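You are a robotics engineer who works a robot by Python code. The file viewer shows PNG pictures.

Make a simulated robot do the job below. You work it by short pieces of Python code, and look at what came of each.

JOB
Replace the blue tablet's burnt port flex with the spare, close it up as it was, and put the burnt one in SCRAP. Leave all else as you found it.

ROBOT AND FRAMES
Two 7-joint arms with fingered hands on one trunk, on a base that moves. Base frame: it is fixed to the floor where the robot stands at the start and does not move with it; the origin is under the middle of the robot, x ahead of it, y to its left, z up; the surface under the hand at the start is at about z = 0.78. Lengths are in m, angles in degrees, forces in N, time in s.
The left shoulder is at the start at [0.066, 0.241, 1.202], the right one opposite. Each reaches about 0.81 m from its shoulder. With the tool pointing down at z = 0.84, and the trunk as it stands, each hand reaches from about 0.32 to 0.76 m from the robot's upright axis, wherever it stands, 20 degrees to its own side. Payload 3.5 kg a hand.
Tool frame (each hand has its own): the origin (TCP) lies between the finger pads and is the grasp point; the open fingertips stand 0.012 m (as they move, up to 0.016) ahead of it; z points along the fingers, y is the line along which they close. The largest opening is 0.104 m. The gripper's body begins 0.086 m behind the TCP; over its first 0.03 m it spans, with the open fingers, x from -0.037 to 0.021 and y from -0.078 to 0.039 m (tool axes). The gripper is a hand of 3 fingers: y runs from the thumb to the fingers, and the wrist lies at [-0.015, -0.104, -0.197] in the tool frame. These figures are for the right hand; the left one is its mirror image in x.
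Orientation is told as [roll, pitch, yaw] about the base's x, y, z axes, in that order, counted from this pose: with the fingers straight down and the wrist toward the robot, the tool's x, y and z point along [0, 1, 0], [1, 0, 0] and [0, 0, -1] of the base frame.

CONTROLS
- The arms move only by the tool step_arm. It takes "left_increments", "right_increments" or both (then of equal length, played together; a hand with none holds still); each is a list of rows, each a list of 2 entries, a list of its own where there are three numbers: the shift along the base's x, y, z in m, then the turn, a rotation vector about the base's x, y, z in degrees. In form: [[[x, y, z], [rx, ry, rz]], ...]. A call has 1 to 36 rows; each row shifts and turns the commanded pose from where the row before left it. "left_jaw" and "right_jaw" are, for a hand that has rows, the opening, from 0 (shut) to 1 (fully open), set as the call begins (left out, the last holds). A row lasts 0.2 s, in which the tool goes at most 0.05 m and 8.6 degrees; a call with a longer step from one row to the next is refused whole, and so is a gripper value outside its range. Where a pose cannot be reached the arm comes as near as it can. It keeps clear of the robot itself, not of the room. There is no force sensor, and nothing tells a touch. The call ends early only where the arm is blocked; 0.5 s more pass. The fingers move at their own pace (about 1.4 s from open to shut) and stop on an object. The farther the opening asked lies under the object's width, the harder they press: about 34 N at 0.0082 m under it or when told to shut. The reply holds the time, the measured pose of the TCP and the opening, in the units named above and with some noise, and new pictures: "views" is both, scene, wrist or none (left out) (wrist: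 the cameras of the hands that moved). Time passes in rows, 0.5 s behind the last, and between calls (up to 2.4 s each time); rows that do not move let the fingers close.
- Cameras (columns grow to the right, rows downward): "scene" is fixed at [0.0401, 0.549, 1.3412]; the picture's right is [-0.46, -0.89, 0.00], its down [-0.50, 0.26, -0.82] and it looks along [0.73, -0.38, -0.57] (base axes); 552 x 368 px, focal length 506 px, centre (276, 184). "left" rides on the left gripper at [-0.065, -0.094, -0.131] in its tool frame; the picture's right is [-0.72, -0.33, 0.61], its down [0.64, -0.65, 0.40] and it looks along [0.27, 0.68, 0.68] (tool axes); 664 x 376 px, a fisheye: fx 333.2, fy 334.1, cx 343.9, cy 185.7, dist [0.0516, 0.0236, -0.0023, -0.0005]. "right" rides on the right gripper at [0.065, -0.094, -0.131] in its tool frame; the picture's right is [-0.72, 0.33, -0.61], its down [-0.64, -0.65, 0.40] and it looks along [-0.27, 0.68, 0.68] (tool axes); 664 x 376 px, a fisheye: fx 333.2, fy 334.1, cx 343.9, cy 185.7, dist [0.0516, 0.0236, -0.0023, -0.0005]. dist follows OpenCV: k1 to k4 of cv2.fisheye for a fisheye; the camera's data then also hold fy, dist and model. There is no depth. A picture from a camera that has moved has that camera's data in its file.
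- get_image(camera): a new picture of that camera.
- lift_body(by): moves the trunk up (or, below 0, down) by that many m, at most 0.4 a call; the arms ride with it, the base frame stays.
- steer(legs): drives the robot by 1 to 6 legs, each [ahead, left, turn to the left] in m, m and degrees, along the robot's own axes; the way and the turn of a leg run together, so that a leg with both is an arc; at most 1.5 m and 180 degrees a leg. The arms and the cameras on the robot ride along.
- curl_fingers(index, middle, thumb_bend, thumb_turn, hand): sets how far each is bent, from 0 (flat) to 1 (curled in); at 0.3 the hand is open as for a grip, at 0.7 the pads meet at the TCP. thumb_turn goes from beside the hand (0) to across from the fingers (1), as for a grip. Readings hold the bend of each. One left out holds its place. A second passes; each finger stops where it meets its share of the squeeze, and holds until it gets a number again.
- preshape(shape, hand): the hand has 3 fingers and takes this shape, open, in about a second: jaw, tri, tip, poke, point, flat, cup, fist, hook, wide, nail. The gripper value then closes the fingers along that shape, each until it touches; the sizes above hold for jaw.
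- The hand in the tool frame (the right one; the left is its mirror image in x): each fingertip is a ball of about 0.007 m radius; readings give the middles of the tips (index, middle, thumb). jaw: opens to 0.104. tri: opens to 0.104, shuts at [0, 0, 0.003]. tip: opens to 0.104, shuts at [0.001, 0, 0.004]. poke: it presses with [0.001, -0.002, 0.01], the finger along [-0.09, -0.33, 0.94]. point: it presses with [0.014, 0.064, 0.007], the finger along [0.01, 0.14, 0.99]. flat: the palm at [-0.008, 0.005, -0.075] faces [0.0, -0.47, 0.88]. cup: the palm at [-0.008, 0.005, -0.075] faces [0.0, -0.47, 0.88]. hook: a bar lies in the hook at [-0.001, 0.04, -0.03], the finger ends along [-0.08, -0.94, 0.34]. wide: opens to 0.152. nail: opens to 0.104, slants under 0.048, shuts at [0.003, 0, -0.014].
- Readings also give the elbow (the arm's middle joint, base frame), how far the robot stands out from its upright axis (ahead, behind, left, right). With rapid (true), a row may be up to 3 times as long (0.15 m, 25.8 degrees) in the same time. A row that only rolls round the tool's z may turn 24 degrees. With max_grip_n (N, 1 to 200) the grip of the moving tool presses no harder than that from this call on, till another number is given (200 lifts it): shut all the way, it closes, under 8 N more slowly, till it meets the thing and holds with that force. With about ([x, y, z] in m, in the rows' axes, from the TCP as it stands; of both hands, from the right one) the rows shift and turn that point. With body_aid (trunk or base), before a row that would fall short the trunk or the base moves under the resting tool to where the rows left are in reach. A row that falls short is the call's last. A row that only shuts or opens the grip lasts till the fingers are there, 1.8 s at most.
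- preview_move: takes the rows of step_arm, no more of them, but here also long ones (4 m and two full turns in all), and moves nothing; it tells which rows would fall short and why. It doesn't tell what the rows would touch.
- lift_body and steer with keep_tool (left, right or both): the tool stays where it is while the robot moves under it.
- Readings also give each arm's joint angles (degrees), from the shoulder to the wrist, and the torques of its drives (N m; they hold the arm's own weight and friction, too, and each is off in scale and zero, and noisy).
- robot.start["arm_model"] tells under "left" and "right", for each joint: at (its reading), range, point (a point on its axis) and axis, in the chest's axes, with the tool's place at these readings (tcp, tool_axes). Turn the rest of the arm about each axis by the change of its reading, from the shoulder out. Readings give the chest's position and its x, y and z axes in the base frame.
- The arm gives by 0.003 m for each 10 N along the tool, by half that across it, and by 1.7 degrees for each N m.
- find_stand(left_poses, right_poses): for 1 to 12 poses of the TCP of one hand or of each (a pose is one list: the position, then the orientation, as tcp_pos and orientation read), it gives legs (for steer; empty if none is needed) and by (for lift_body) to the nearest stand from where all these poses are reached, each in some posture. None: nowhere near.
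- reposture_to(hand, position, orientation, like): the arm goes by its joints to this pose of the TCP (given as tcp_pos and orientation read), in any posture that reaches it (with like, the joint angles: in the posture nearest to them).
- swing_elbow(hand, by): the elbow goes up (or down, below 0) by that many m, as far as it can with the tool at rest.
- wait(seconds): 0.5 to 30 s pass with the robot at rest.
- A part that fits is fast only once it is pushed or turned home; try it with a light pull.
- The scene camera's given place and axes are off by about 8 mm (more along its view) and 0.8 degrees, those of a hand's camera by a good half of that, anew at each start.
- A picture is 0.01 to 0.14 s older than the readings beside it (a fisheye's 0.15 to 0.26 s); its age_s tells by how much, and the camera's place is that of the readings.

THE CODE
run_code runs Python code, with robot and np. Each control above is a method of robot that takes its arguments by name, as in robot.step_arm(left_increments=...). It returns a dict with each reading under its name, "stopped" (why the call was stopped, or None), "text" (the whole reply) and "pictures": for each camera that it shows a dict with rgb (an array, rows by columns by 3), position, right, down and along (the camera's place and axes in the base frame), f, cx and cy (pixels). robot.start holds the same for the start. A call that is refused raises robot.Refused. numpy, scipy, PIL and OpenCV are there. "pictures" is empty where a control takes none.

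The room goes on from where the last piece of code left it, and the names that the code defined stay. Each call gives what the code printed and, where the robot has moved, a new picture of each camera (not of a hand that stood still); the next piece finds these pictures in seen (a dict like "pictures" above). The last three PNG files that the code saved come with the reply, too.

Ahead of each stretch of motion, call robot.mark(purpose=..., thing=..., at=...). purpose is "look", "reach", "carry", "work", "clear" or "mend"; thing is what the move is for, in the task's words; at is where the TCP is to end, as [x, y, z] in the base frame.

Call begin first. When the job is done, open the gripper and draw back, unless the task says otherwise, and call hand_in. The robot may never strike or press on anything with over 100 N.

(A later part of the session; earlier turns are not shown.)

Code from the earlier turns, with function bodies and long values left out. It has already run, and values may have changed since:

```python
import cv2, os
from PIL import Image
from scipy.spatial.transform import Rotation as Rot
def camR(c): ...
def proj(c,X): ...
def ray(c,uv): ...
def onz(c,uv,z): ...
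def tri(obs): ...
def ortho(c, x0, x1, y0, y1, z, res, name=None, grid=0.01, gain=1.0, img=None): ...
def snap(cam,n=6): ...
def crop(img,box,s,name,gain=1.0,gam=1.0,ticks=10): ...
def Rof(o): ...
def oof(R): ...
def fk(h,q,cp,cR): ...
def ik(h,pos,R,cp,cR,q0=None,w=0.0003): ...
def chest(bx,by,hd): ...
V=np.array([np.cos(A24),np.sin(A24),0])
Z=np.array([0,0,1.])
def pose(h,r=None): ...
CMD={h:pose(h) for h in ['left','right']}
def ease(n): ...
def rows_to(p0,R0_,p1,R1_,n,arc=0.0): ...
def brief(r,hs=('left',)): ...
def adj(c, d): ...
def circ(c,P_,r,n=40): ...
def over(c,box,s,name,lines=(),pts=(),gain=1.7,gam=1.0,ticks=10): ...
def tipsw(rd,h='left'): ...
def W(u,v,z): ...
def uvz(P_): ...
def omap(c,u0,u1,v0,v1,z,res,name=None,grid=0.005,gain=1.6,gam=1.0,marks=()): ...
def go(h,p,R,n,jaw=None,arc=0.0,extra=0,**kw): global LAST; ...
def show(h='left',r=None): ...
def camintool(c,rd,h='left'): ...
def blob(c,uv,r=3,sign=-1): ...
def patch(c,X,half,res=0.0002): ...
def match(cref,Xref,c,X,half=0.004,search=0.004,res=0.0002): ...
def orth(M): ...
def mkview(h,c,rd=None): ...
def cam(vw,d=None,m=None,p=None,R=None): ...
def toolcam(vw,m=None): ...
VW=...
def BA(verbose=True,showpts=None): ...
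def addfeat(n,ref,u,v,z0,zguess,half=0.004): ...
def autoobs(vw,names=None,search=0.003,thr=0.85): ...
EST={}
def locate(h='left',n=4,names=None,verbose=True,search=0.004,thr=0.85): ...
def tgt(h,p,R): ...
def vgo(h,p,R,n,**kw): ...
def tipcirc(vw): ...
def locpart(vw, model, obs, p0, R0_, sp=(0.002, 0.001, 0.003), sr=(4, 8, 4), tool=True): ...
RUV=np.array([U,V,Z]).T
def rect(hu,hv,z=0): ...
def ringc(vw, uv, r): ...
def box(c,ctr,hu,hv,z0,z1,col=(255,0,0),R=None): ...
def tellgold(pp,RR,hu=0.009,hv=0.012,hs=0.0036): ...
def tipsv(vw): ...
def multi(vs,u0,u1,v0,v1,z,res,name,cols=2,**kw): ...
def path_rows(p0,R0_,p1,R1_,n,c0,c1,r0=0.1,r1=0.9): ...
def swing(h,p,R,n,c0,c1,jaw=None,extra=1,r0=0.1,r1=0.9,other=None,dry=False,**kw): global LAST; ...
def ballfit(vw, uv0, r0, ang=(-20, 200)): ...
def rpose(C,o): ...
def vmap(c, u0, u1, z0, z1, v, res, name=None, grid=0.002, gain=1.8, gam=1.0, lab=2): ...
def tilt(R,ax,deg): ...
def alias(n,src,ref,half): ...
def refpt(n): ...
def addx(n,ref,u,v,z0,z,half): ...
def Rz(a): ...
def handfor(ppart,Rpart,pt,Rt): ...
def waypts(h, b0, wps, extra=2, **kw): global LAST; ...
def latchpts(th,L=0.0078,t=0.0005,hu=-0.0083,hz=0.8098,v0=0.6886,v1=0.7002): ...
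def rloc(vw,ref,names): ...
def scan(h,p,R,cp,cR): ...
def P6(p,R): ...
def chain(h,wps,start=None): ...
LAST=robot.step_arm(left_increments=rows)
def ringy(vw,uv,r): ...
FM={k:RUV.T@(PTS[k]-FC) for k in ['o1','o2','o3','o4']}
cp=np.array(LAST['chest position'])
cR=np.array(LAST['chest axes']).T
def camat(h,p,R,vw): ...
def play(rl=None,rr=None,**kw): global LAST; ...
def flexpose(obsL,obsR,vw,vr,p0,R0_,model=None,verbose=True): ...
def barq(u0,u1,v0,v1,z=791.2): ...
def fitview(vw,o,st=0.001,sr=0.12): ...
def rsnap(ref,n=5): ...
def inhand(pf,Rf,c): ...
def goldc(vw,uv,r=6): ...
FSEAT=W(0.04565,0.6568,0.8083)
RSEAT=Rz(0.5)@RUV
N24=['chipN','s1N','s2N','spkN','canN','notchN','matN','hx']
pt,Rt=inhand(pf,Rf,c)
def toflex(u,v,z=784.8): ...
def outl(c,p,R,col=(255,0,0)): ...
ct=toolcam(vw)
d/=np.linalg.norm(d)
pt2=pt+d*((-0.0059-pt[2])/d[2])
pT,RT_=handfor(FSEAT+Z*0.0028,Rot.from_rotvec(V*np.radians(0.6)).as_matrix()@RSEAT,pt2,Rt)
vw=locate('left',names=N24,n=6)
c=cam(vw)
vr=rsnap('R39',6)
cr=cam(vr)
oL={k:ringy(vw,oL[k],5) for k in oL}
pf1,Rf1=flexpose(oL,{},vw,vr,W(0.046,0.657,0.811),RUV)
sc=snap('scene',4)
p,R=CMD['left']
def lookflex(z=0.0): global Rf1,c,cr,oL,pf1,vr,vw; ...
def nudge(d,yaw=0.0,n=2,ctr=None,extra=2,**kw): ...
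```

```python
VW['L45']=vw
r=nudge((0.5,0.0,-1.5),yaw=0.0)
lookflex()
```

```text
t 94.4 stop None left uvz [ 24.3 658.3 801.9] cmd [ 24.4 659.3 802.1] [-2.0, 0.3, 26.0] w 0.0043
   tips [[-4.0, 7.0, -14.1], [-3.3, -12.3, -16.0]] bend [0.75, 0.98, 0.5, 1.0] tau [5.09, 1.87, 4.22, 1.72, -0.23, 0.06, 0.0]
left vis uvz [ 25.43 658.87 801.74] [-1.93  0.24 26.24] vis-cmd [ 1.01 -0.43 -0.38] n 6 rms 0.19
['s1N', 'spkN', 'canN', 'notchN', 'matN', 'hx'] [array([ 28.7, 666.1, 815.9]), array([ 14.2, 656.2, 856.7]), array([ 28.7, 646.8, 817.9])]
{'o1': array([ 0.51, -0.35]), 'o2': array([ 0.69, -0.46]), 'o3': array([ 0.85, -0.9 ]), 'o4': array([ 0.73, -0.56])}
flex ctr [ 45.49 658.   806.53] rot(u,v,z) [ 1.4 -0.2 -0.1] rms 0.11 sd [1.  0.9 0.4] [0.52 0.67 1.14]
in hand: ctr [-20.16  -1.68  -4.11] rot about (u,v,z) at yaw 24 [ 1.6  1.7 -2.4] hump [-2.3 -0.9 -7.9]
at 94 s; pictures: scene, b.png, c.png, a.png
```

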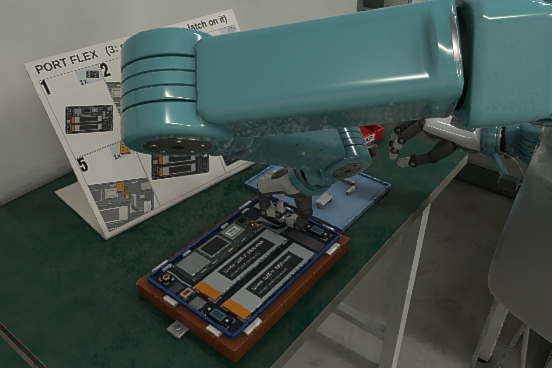

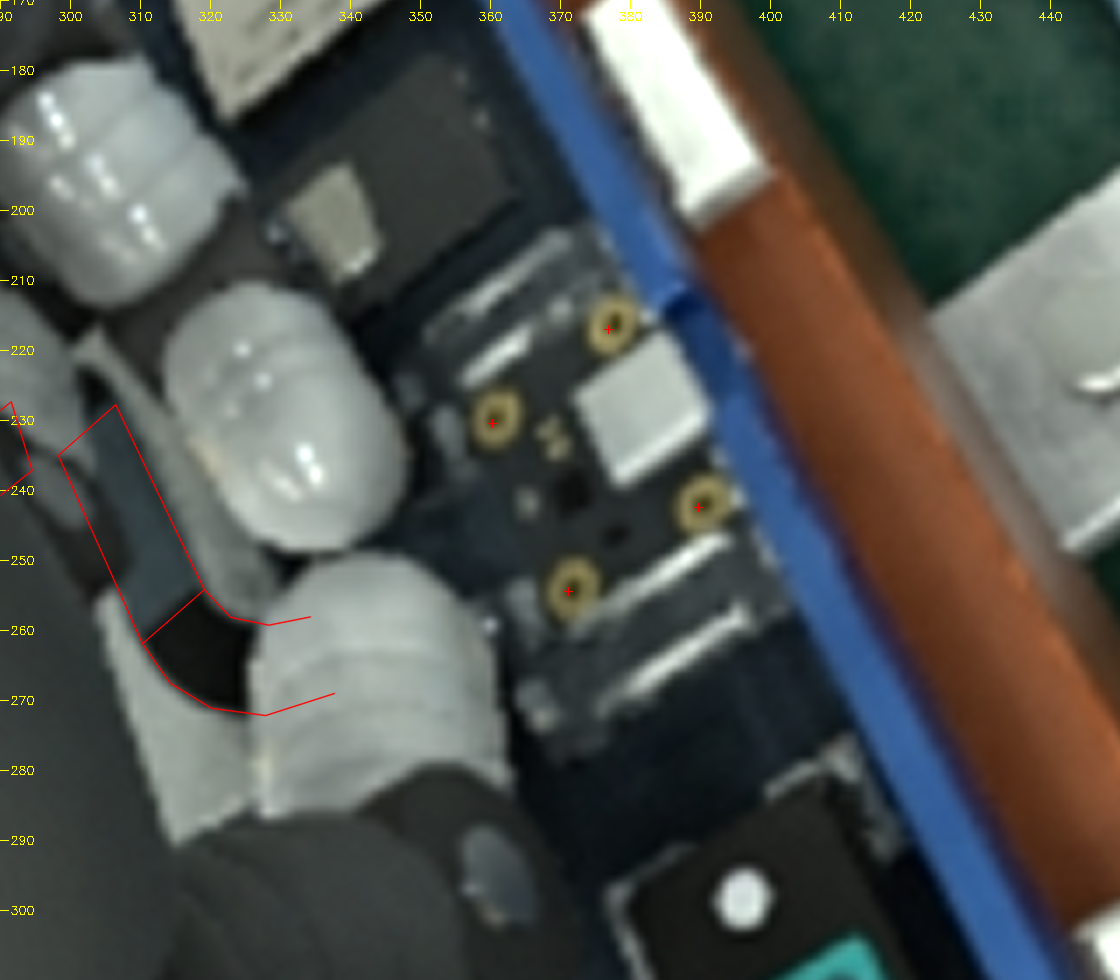

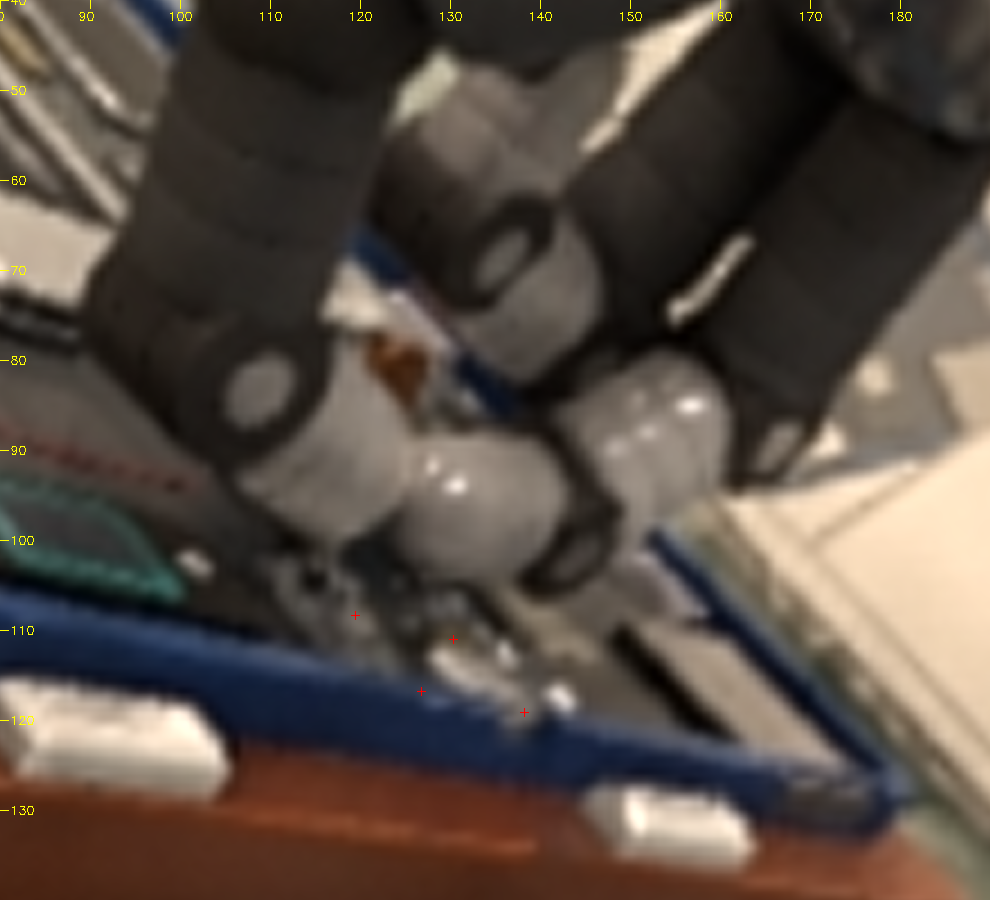

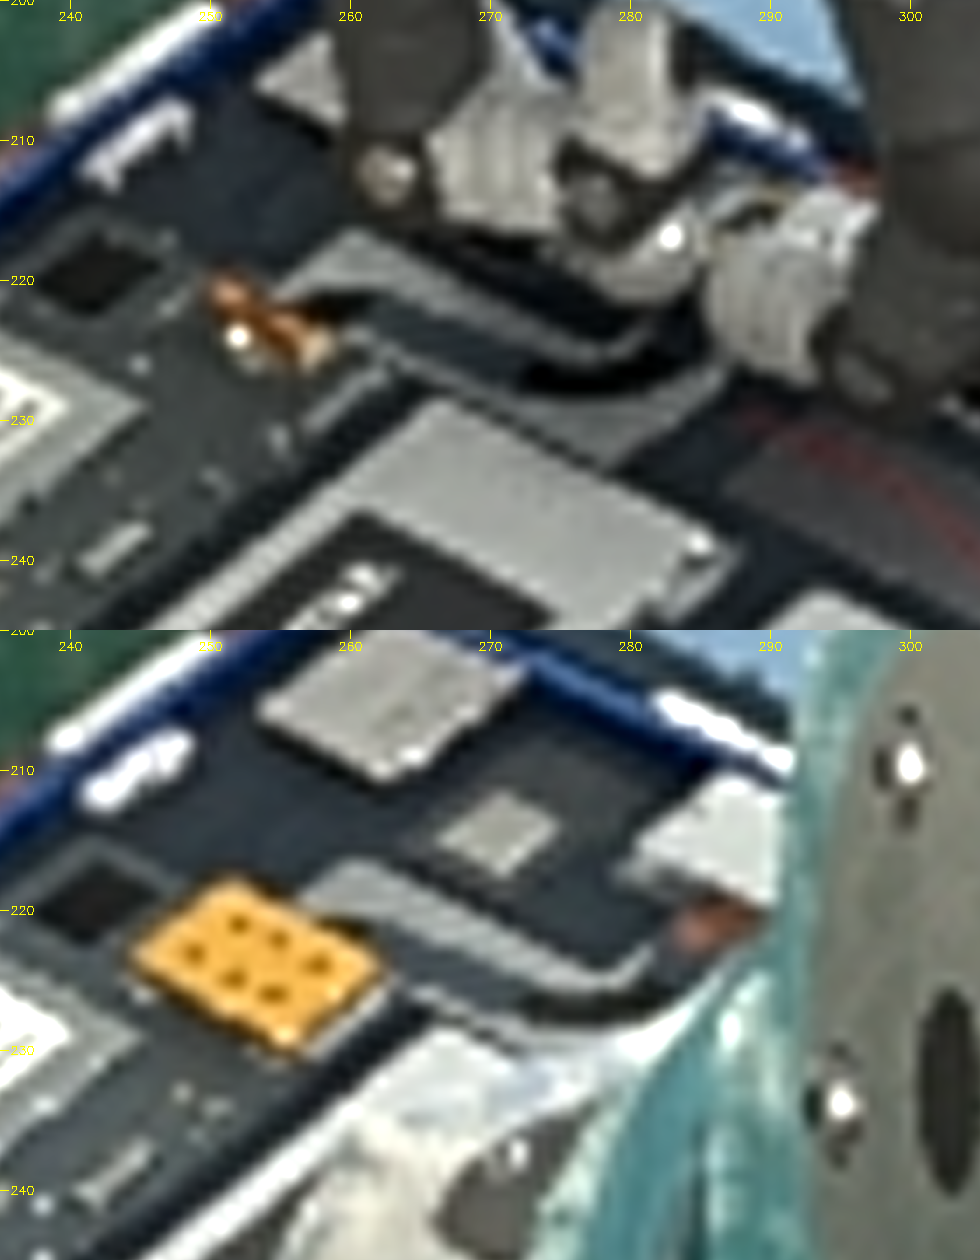

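```python
VW['L46']=vw
robot.mark(purpose='work',thing='spare port flex',at=(EST['left'][0]-Z*0.001).tolist())
r=nudge((-0.3,0.0,-2.0),n=3)
lookflex()
```

```text
t 95.5 stop None left uvz [ 25.3 659.1 801. ] cmd [ 24.1 659.3 800.1] [-2.0, 0.2, 26.0] w 0.0052
   tips [[-4.6, 6.9, -14.6], [-3.3, -12.3, -16.0]] bend [0.76, 0.98, 0.5, 1.0] tau [4.58, 1.69, 3.23, 1.23, 0.0, 0.37, -0.03]
left vis uvz [ 25.59 658.99 800.72] [-2.01  0.17 26.2 ] vis-cmd [ 1.46 -0.31  0.61] n 6 rms 0.22
['s1N', 'spkN', 'canN', 'notchN', 'matN', 'hx'] [array([ 29.4, 666.1, 815.5]), array([ 14.3, 656.2, 855.7]), array([ 28.8, 646.9, 816.9])]
{'o1': array([ 0.72, -0.91]), 'o2': array([ 0.67, -0.68]), 'o3': array([ 0.82, -1.16]), 'o4': array([ 0.7 , -0.55])}
flex ctr [ 46.31 656.7  808.68] rot(u,v,z) [ 0.6 -1.1 -0.3] rms 0.08 sd [1.  0.9 0.4] [0.51 0.64 1.09]
in hand: ctr [-20.88  -3.11  -7.22] rot about (u,v,z) at yaw 24 [ 0.7  0.9 -2.5] hump [ -3.   -2.3 -10.7]
at 96 s; pictures: scene, b.png, c.png, a.png
```

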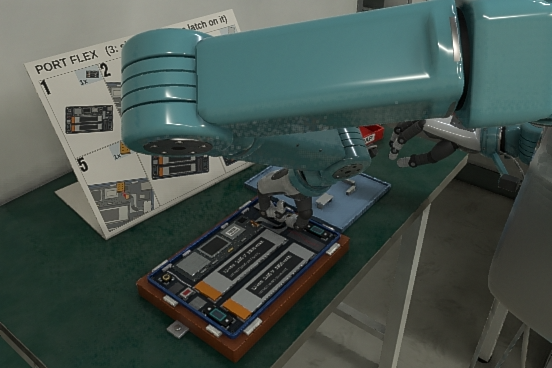

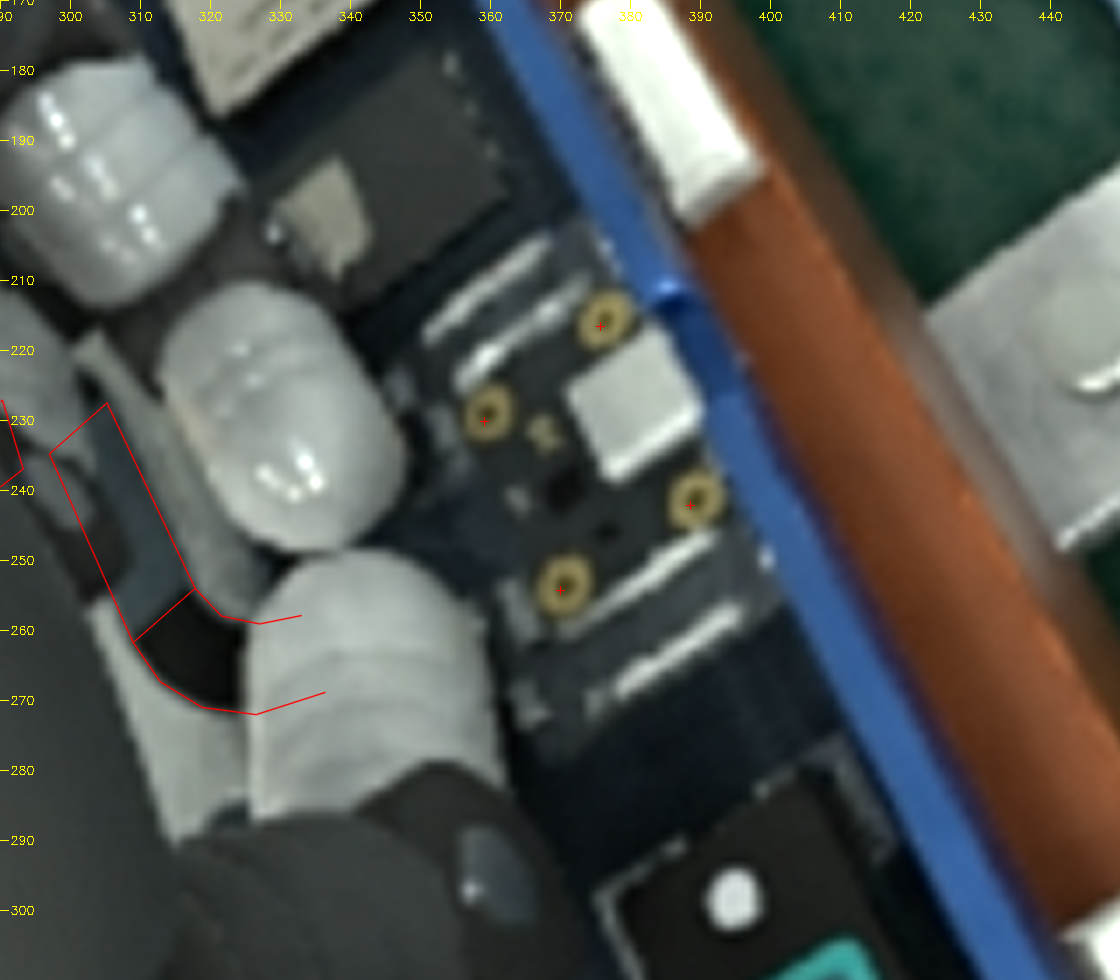

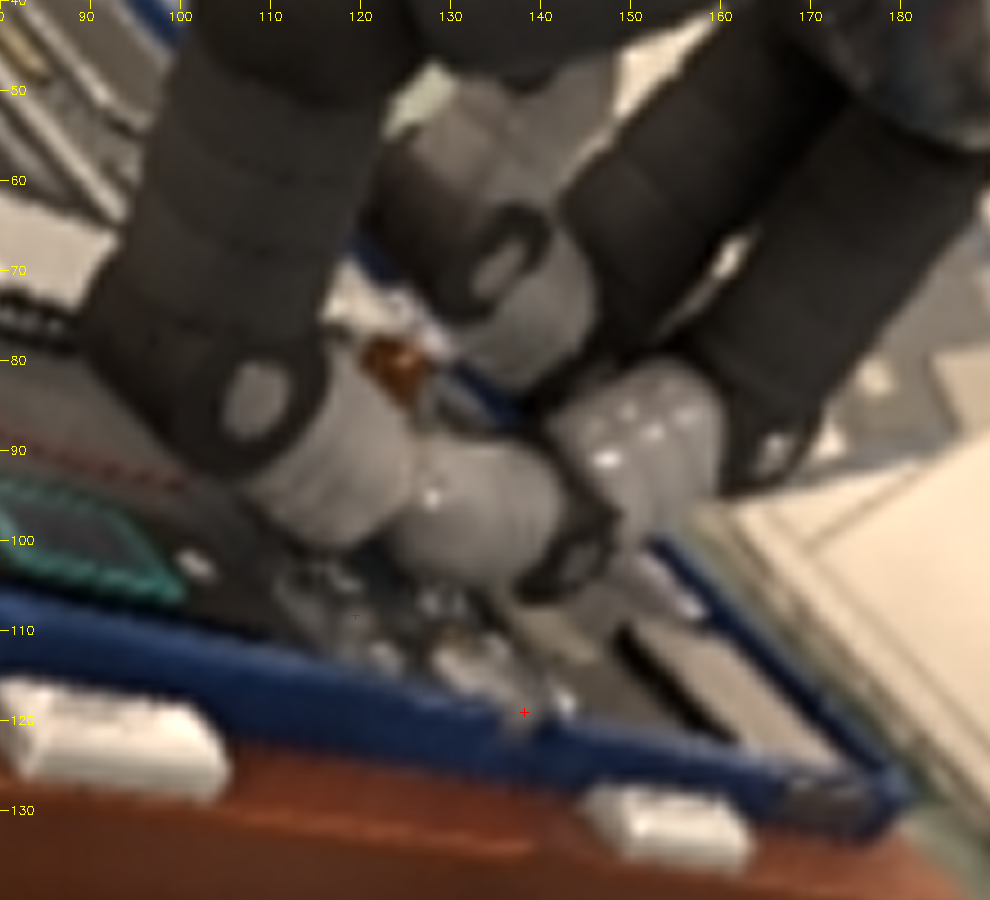

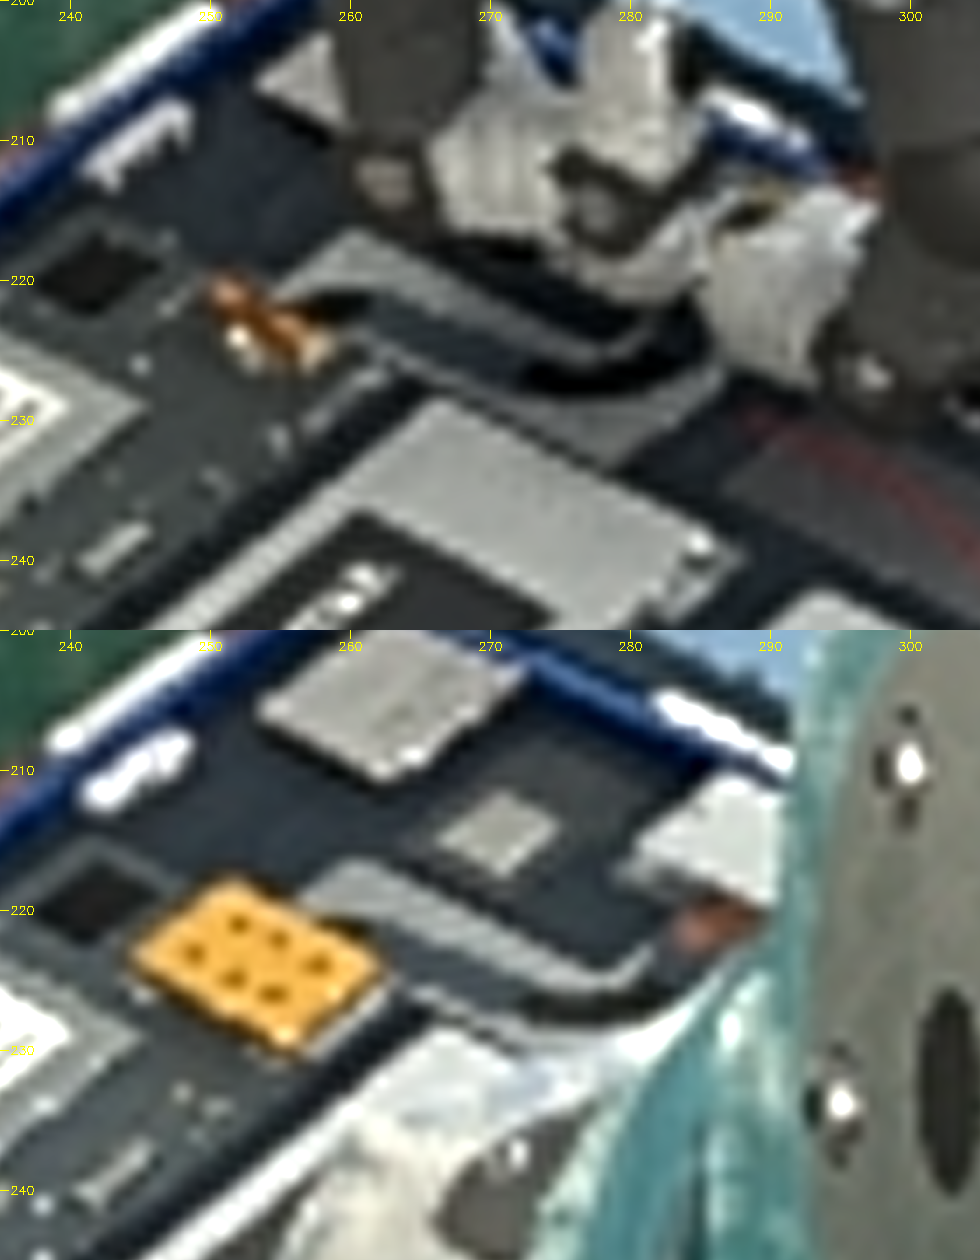

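```python
VW['L47']=vw
robot.mark(purpose='work',thing='spare port flex',at=(EST['left'][0]+Z*0.0025).tolist())
r=nudge((-0.7,0.0,4.4),n=4)
lookflex()
```

```text
t 96.8 stop None left uvz [ 23.9 659.7 804.9] cmd [ 23.4 659.3 804.5] [-2.0, 0.3, 25.9] w 0.0026
   tips [[-4.3, 6.8, -13.0], [-2.4, -11.9, -15.4]] bend [0.75, 0.97, 0.5, 1.0] tau [5.75, 2.55, 4.31, 1.01, -0.31, -1.17, -0.02]
left vis uvz [ 25.06 659.18 802.8 ] [-2.02  0.34 26.13] vis-cmd [ 1.63 -0.12 -1.72] n 6 rms 0.11
['s1N', 'spkN', 'canN', 'notchN', 'matN', 'hx'] [array([ 28.6, 666.2, 815.9]), array([ 13.6, 655.9, 856.3]), array([ 27.4, 647.4, 818.3])]
{'o1': array([-0.26,  0.08]), 'o2': array([-0.4 , -0.17]), 'o3': array([-0.54, -0.52]), 'o4': array([-0.48, -0.28])}
flex ctr [ 45.18 657.66 807.36] rot(u,v,z) [0.6 1.6 0.3] rms 0.09 sd [1.  1.  0.4] [0.53 0.67 1.16]
in hand: ctr [-20.2   -2.29  -3.84] rot about (u,v,z) at yaw 24 [ 1.   3.6 -1.9] hump [-2.4 -1.7 -8.2]
at 97 s; pictures: scene, b.png, c.png, a.png
```

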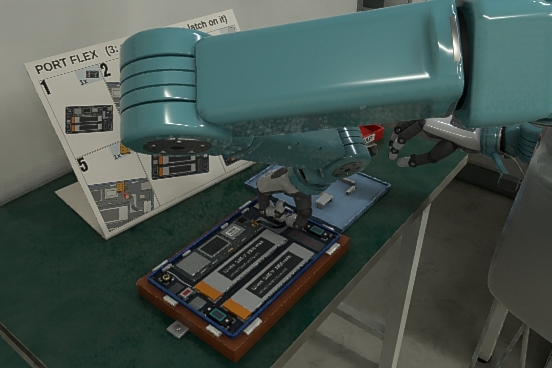

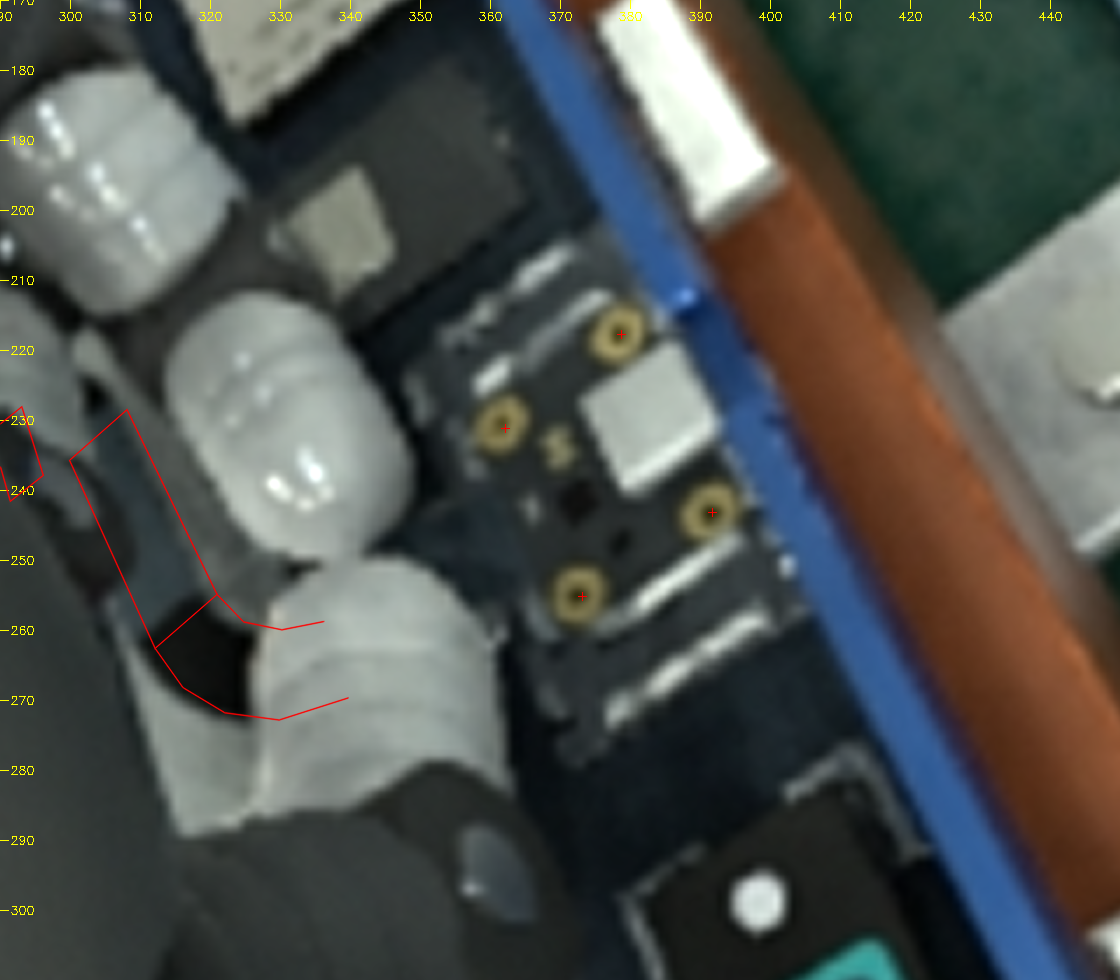

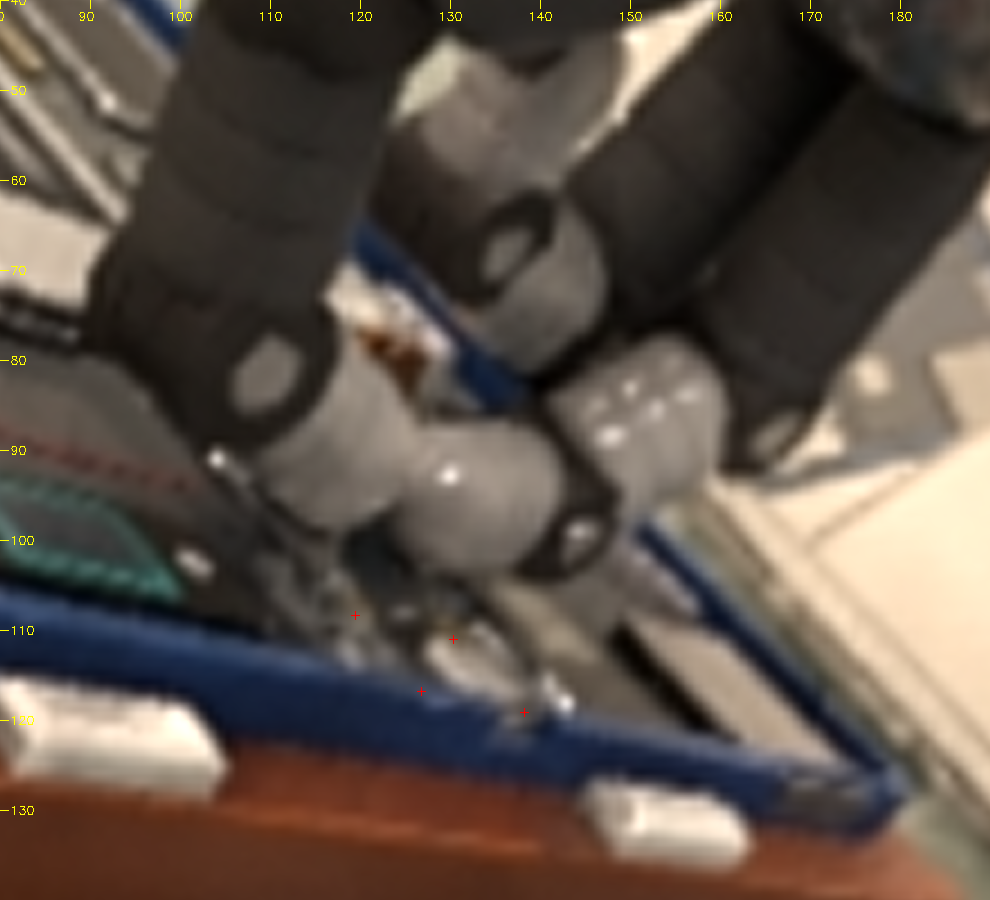

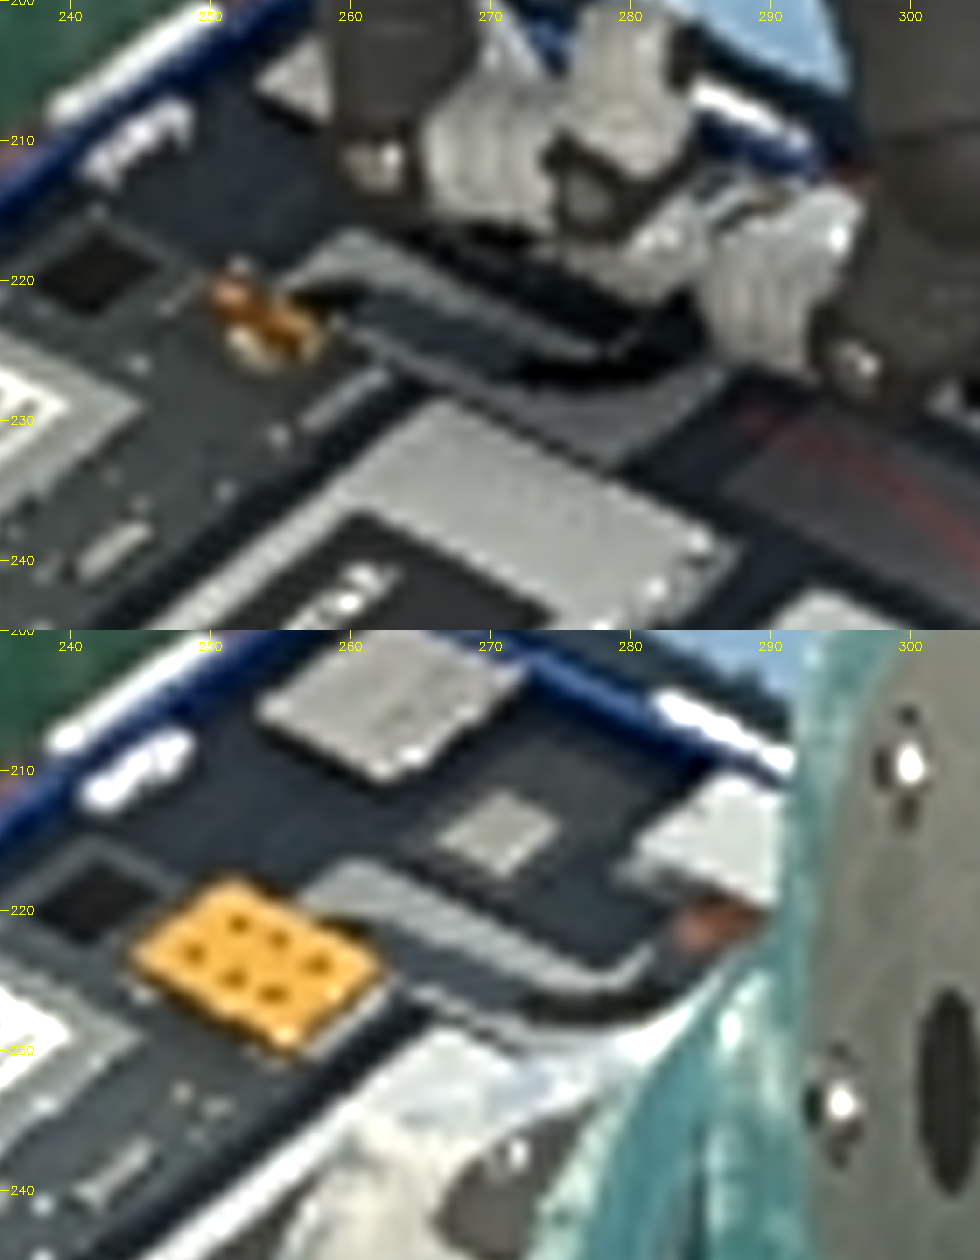

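```python
VW['L48']=vw
def reg(a,b,bx):
    x0,y0,x1,y1=bx; A=np.asarray(a['rgb'],np.float32).mean(2); B=np.asarray(b['rgb'],np.float32).mean(2)
    A=np.log(np.minimum(A,75)+5); B=np.log(np.minimum(B,75)+5)
    T=A[y0:y1,x0:x1]; I=B[y0-5:y1+5,x0-5:x1+5]
    m=cv2.matchTemplate(I,T,cv2.TM_CCOEFF_NORMED); j,i=np.unravel_index(m.argmax(),m.shape)
    di=0.5*(m[j,i-1]-m[j,i+1])/(m[j,i-1]-2*m[j,i]+m[j,i+1]); dj=0.5*(m[j-1,i]-m[j+1,i])/(m[j-1,i]-2*m[j,i]+m[j+1,i])
    return (round(i+di-5,2),round(j+dj-5,2),round(float(m[j,i]),2))
for nm in ['L42','L44','L45','L46','L47','L48','L35','L36']:
    print(nm,'index',reg(VW['L43'],VW[nm],(322,208,352,250)),'mid phalanx',reg(VW['L43'],VW[nm],(292,176,324,218)),'thumb',reg(VW['L43'],VW[nm],(326,246,364,292)),VW[nm]['rd']['left_joint torques'])
q=np.array(LAST['left_joint angles']); p0=fk('left',q,cp,cR)[0]
J=np.array([(uvz(fk('left',q+0.01*np.eye(7)[i],cp,cR)[0]-p0))/np.radians(0.01) for i in range(7)]); print(J.round(3))
for nm in ['L42','L43','L44','L45','L46','L47','L48']: print(nm,VW[nm]['rd']['left_joint angles'])
```

```text
L42 index (np.float64(0.08), np.float64(0.37), 0.73) mid phalanx (np.float64(0.4), np.float64(-0.01), 0.93) thumb (np.float64(0.27), np.float64(-0.05), 0.96) [5.56, 0.82, 4.73, 1.58, -0.41, -0.26, 0.06]
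L44 index (np.float64(-0.15), np.float64(-0.11), 0.99) mid phalanx (np.float64(-0.2), np.float64(0.04), 0.99) thumb (np.float64(0.13), np.float64(0.05), 0.99) [5.24, 1.05, 4.39, 1.42, -0.38, -0.41, 0.03]
L45 index (np.float64(-0.42), np.float64(-0.16), 0.97) mid phalanx (np.float64(-0.43), np.float64(0.12), 0.96) thumb (np.float64(0.15), np.float64(0.04), 0.98) [5.88, 2.06, 4.6, 1.57, -0.35, -0.41, 0.03]
L46 index (np.float64(-0.52), np.float64(-0.47), 0.95) mid phalanx (np.float64(-0.39), np.float64(0.14), 0.93) thumb (np.float64(-0.04), np.float64(0.17), 0.96) [5.09, 1.87, 4.22, 1.72, -0.23, 0.06, 0.0]
L47 index (np.float64(-1.17), np.float64(-0.74), 0.94) mid phalanx (np.float64(-0.43), np.float64(0.21), 0.91) thumb (np.float64(-1.02), np.float64(-0.04), 0.95) [4.58, 1.69, 3.23, 1.23, 0.0, 0.37, -0.03]
L48 index (np.float64(-0.09), np.float64(0.8), 0.97) mid phalanx (np.float64(-0.0), np.float64(1.09), 0.92) thumb (np.float64(0.18), np.float64(0.31), 0.97) [5.75, 2.55, 4.31, 1.01, -0.31, -1.17, -0.02]
L35 index (np.float64(-0.89), np.float64(-0.54), 0.92) mid phalanx (np.float64(-0.07), np.float64(0.47), 0.82) thumb (np.float64(-1.11), np.float64(0.52), 0.96) [2.09, 3.16, 1.69, 3.54, -0.05, -0.31, -0.08]
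L36 index (np.float64(0.71), np.float64(1.98), 0.87) mid phalanx (np.float64(0.37), np.float64(1.25), 0.96) thumb (np.float64(0.24), np.float64(0.39), 0.95) [3.06, 3.59, 2.39, 4.04, -0.23, 0.42, -0.02]
[[ 0.162  0.364  0.345]
 [-0.405  0.128  0.01 ]
 [ 0.283  0.244  0.273]
 [ 0.221 -0.359  0.077]
 [-0.083 -0.161 -0.092]
 [ 0.197 -0.097 -0.033]
 [ 0.035  0.013  0.01 ]]
L42 [87.0, 58.2, -122.5, 126.5, 21.0, -76.0, 117.9]
L43 [85.4, 59.4, -122.5, 126.1, 18.7, -73.5, 119.7]
L44 [85.2, 59.3, -122.5, 125.8, 18.6, -73.2, 119.7]
L45 [85.3, 59.5, -122.5, 125.8, 18.4, -72.8, 119.3]
L46 [85.0, 59.3, -122.4, 125.6, 18.3, -72.8, 119.4]
L47 [84.8, 59.2, -122.4, 125.4, 18.1, -72.7, 119.5]
L48 [85.1, 59.6, -122.2, 125.8, 18.5, -72.8, 119.0]
at 97 s; pictures: none, as the robot has not moved
```

```python
r=nudge((0.5,-0.3,1.8),n=2)
lookflex()
VW['L49']=vw
for nm in ['L49']:
    print(nm,'index',reg(VW['L43'],VW[nm],(322,208,352,250)),'mid phalanx',reg(VW['L43'],VW[nm],(292,176,324,218)),'thumb',reg(VW['L43'],VW[nm],(326,246,364,292)),VW[nm]['rd']['left_joint torques'])
```

```text
t 97.9 stop None left uvz [ 24.  659.4 804.8] cmd [ 23.9 659.  806.3] [-1.9, 0.3, 26.0] w 0.0018
   tips [[-4.3, 6.8, -13.0], [-3.1, -11.2, -16.0]] bend [0.75, 0.98, 0.5, 1.0] tau [5.74, 2.63, 4.68, 1.6, -0.4, -0.41, 0.01]
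left vis uvz [ 25.49 659.06 804.18] [-1.96  0.26 26.15] vis-cmd [ 1.56  0.06 -2.14] n 6 rms 0.16
['s1N', 'spkN', 'canN', 'notchN', 'matN', 'hx'] [array([ 29.1, 666.1, 817.3]), array([ 14.1, 655.7, 857.7]), array([ 28.5, 648. , 820.3])]
{'o1': array([-0.81, -0.47]), 'o2': array([-0.13, -0.28]), 'o3': array([-1.53, -1.22]), 'o4': array([-1.07, -0.66])}
flex ctr [ 45.52 657.16 808.71] rot(u,v,z) [2.2 4.8 0.6] rms 0.08 sd [1.1 1.  0.4] [0.53 0.68 1.17]
in hand: ctr [-20.09  -2.67  -3.83] rot about (u,v,z) at yaw 24 [ 2.5  6.7 -1.6] hump [-2.6 -2.3 -9.1]
L49 index (np.float64(0.02), np.float64(1.51), 0.96) mid phalanx (np.float64(-0.49), np.float64(1.71), 0.91) thumb (np.float64(-0.16), np.float64(0.12), 0.96) [5.74, 2.63, 4.68, 1.6, -0.4, -0.41, 0.01]
at 98 s; pictures: scene, b.png, c.png, a.png
```

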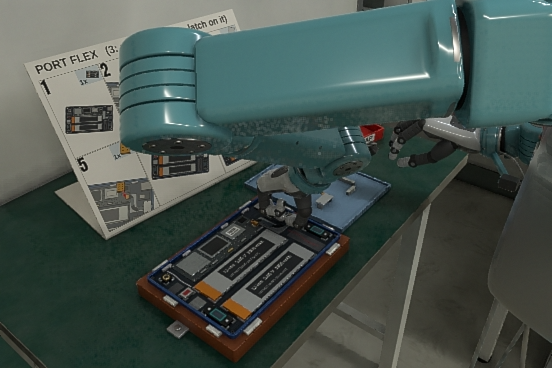

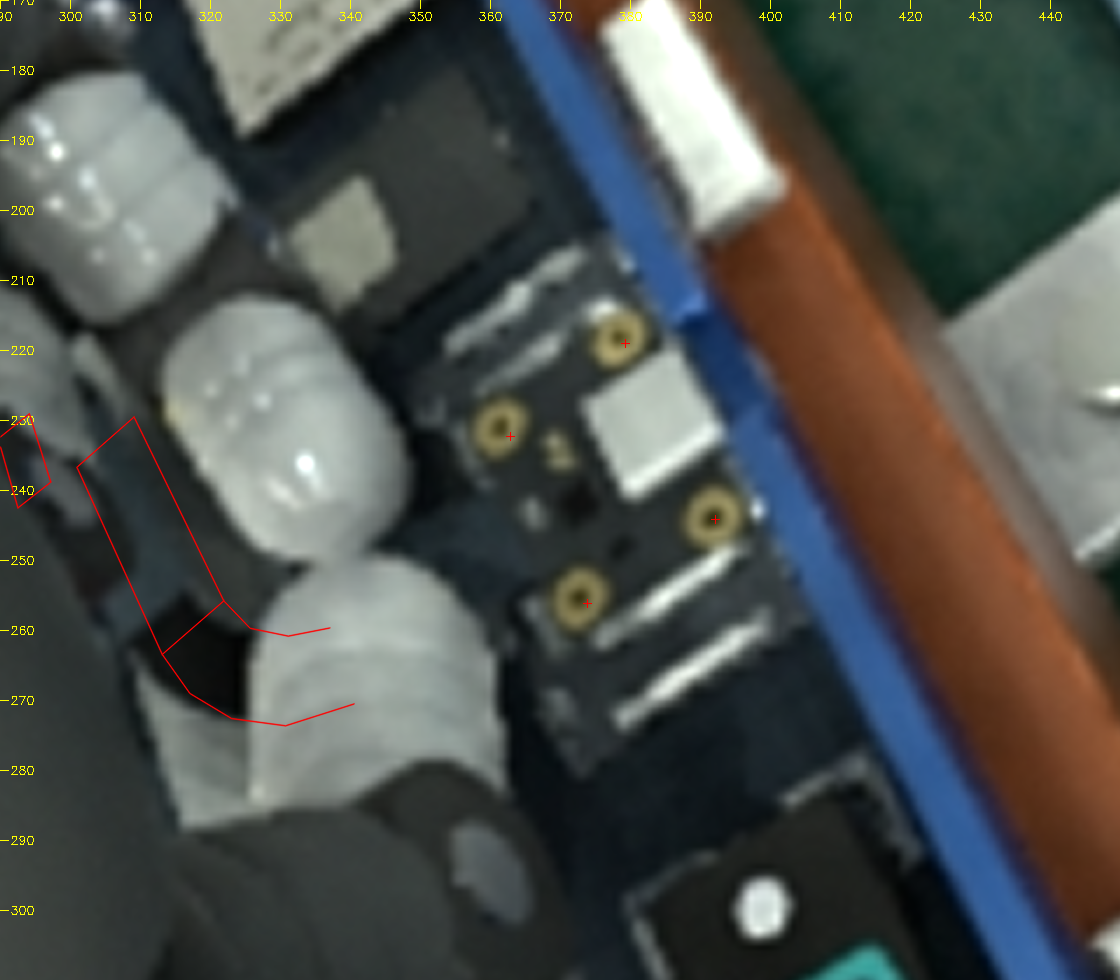

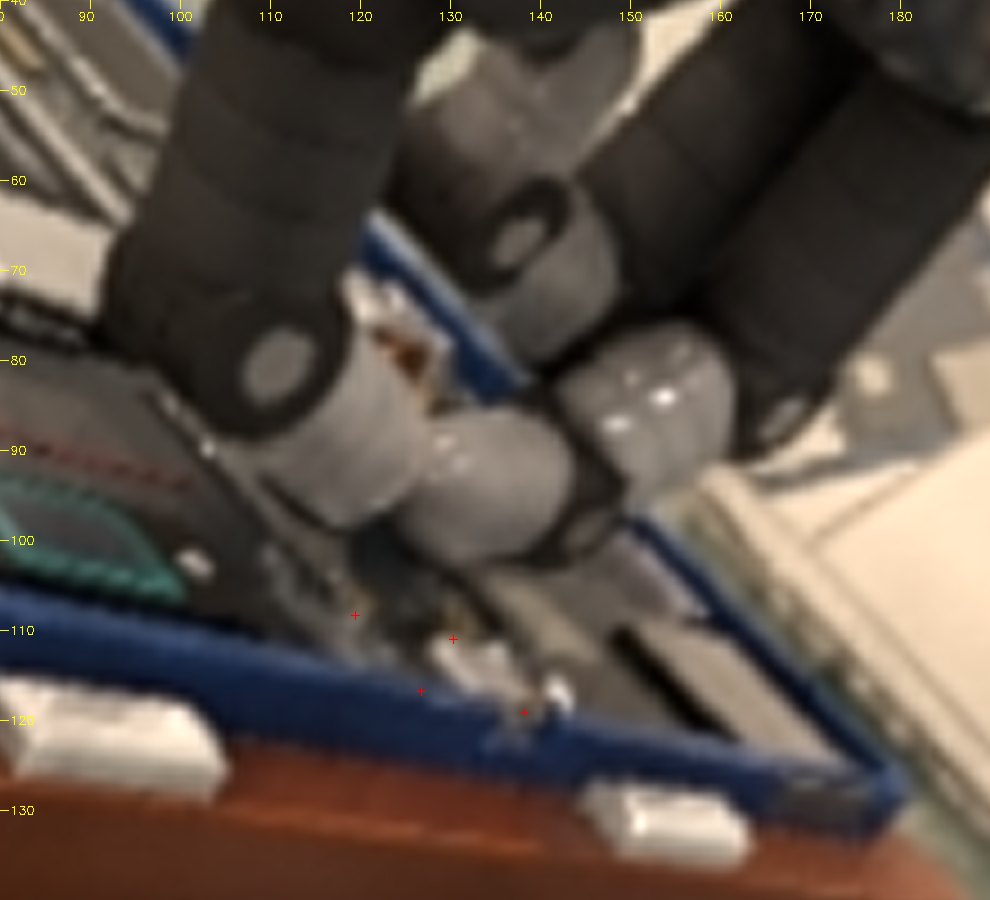

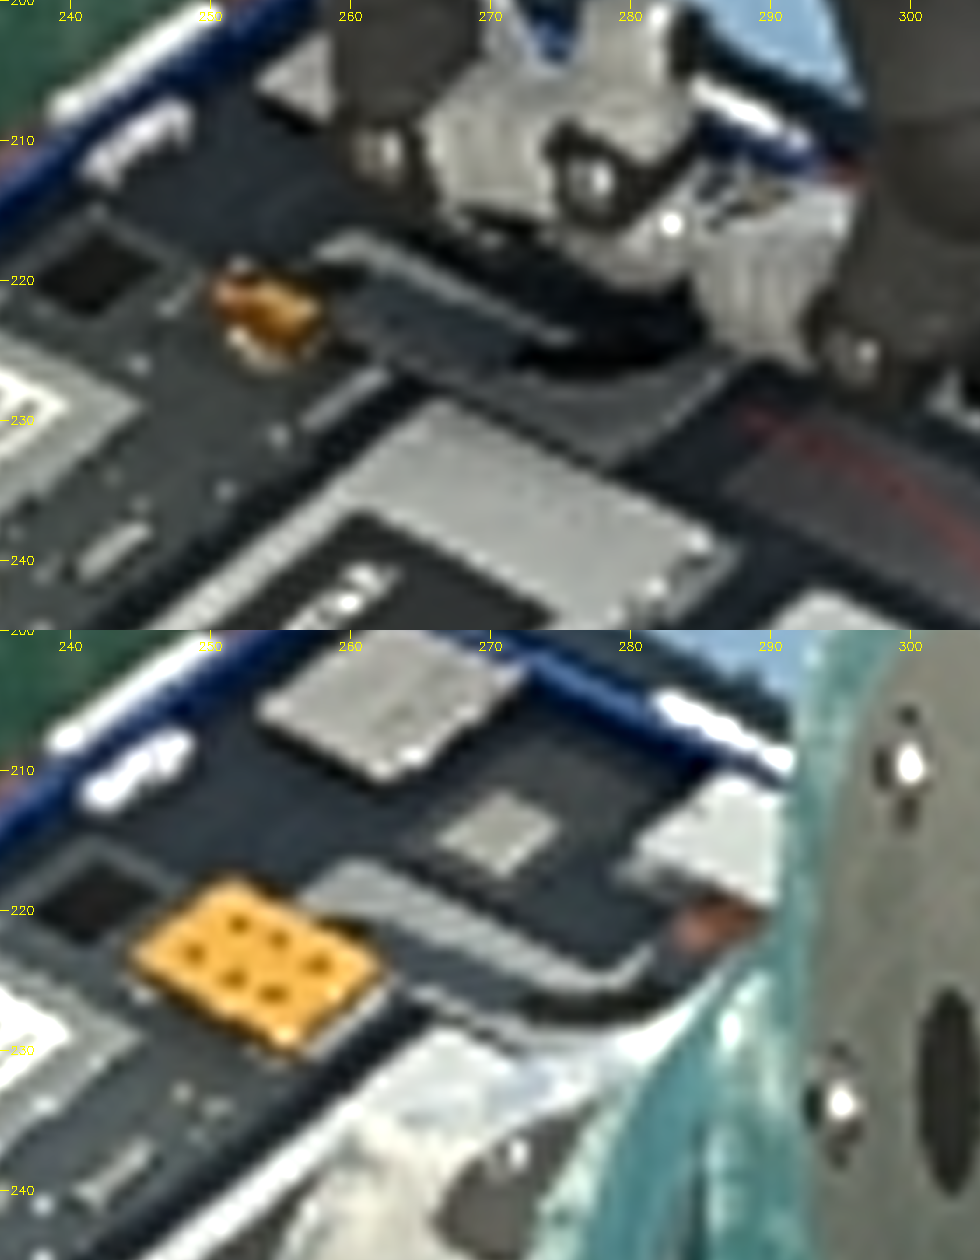

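```python
robot.mark(purpose='work',thing='spare port flex',at=W(0.025,0.6588,0.8015).tolist())
r=nudge((-0.2,0.1,-4.6),n=5)
lookflex()
VW['L50']=vw
```

```text
t 99.4 stop None left uvz [ 25.  659.  802.8] cmd [ 23.7 659.1 801.7] [-2.1, 0.3, 25.9] w 0.0032
   tips [[-4.7, 6.7, -13.7], [-3.1, -11.2, -16.0]] bend [0.75, 0.98, 0.5, 1.0] tau [4.45, 1.14, 4.06, 1.19, -0.06, -0.18, -0.06]
left vis uvz [ 25.   658.88 802.42] [-2.07  0.21 26.21] vis-cmd [ 1.28 -0.22  0.7 ] n 6 rms 0.20
['s1N', 'spkN', 'canN', 'notchN', 'matN', 'hx'] [array([ 28.9, 665.8, 816.3]), array([ 13.5, 655.4, 855.9]), array([ 28. , 647.8, 818.6])]
{'o1': array([-0.25, -0.37]), 'o2': array([-0.22, -0.64]), 'o3': array([-0.6 , -0.57]), 'o4': array([-0.41, -0.57])}
flex ctr [ 45.73 656.94 808.68] rot(u,v,z) [-0.2  1.6  0.9] rms 0.05 sd [1.  0.9 0.4] [0.52 0.66 1.14]
in hand: ctr [-20.85  -2.76  -5.5 ] rot about (u,v,z) at yaw 24 [ 0.   3.7 -1.3] hump [-3.1 -2.2 -9.9]
at 99 s; pictures: scene, b.png, c.png, a.png
```

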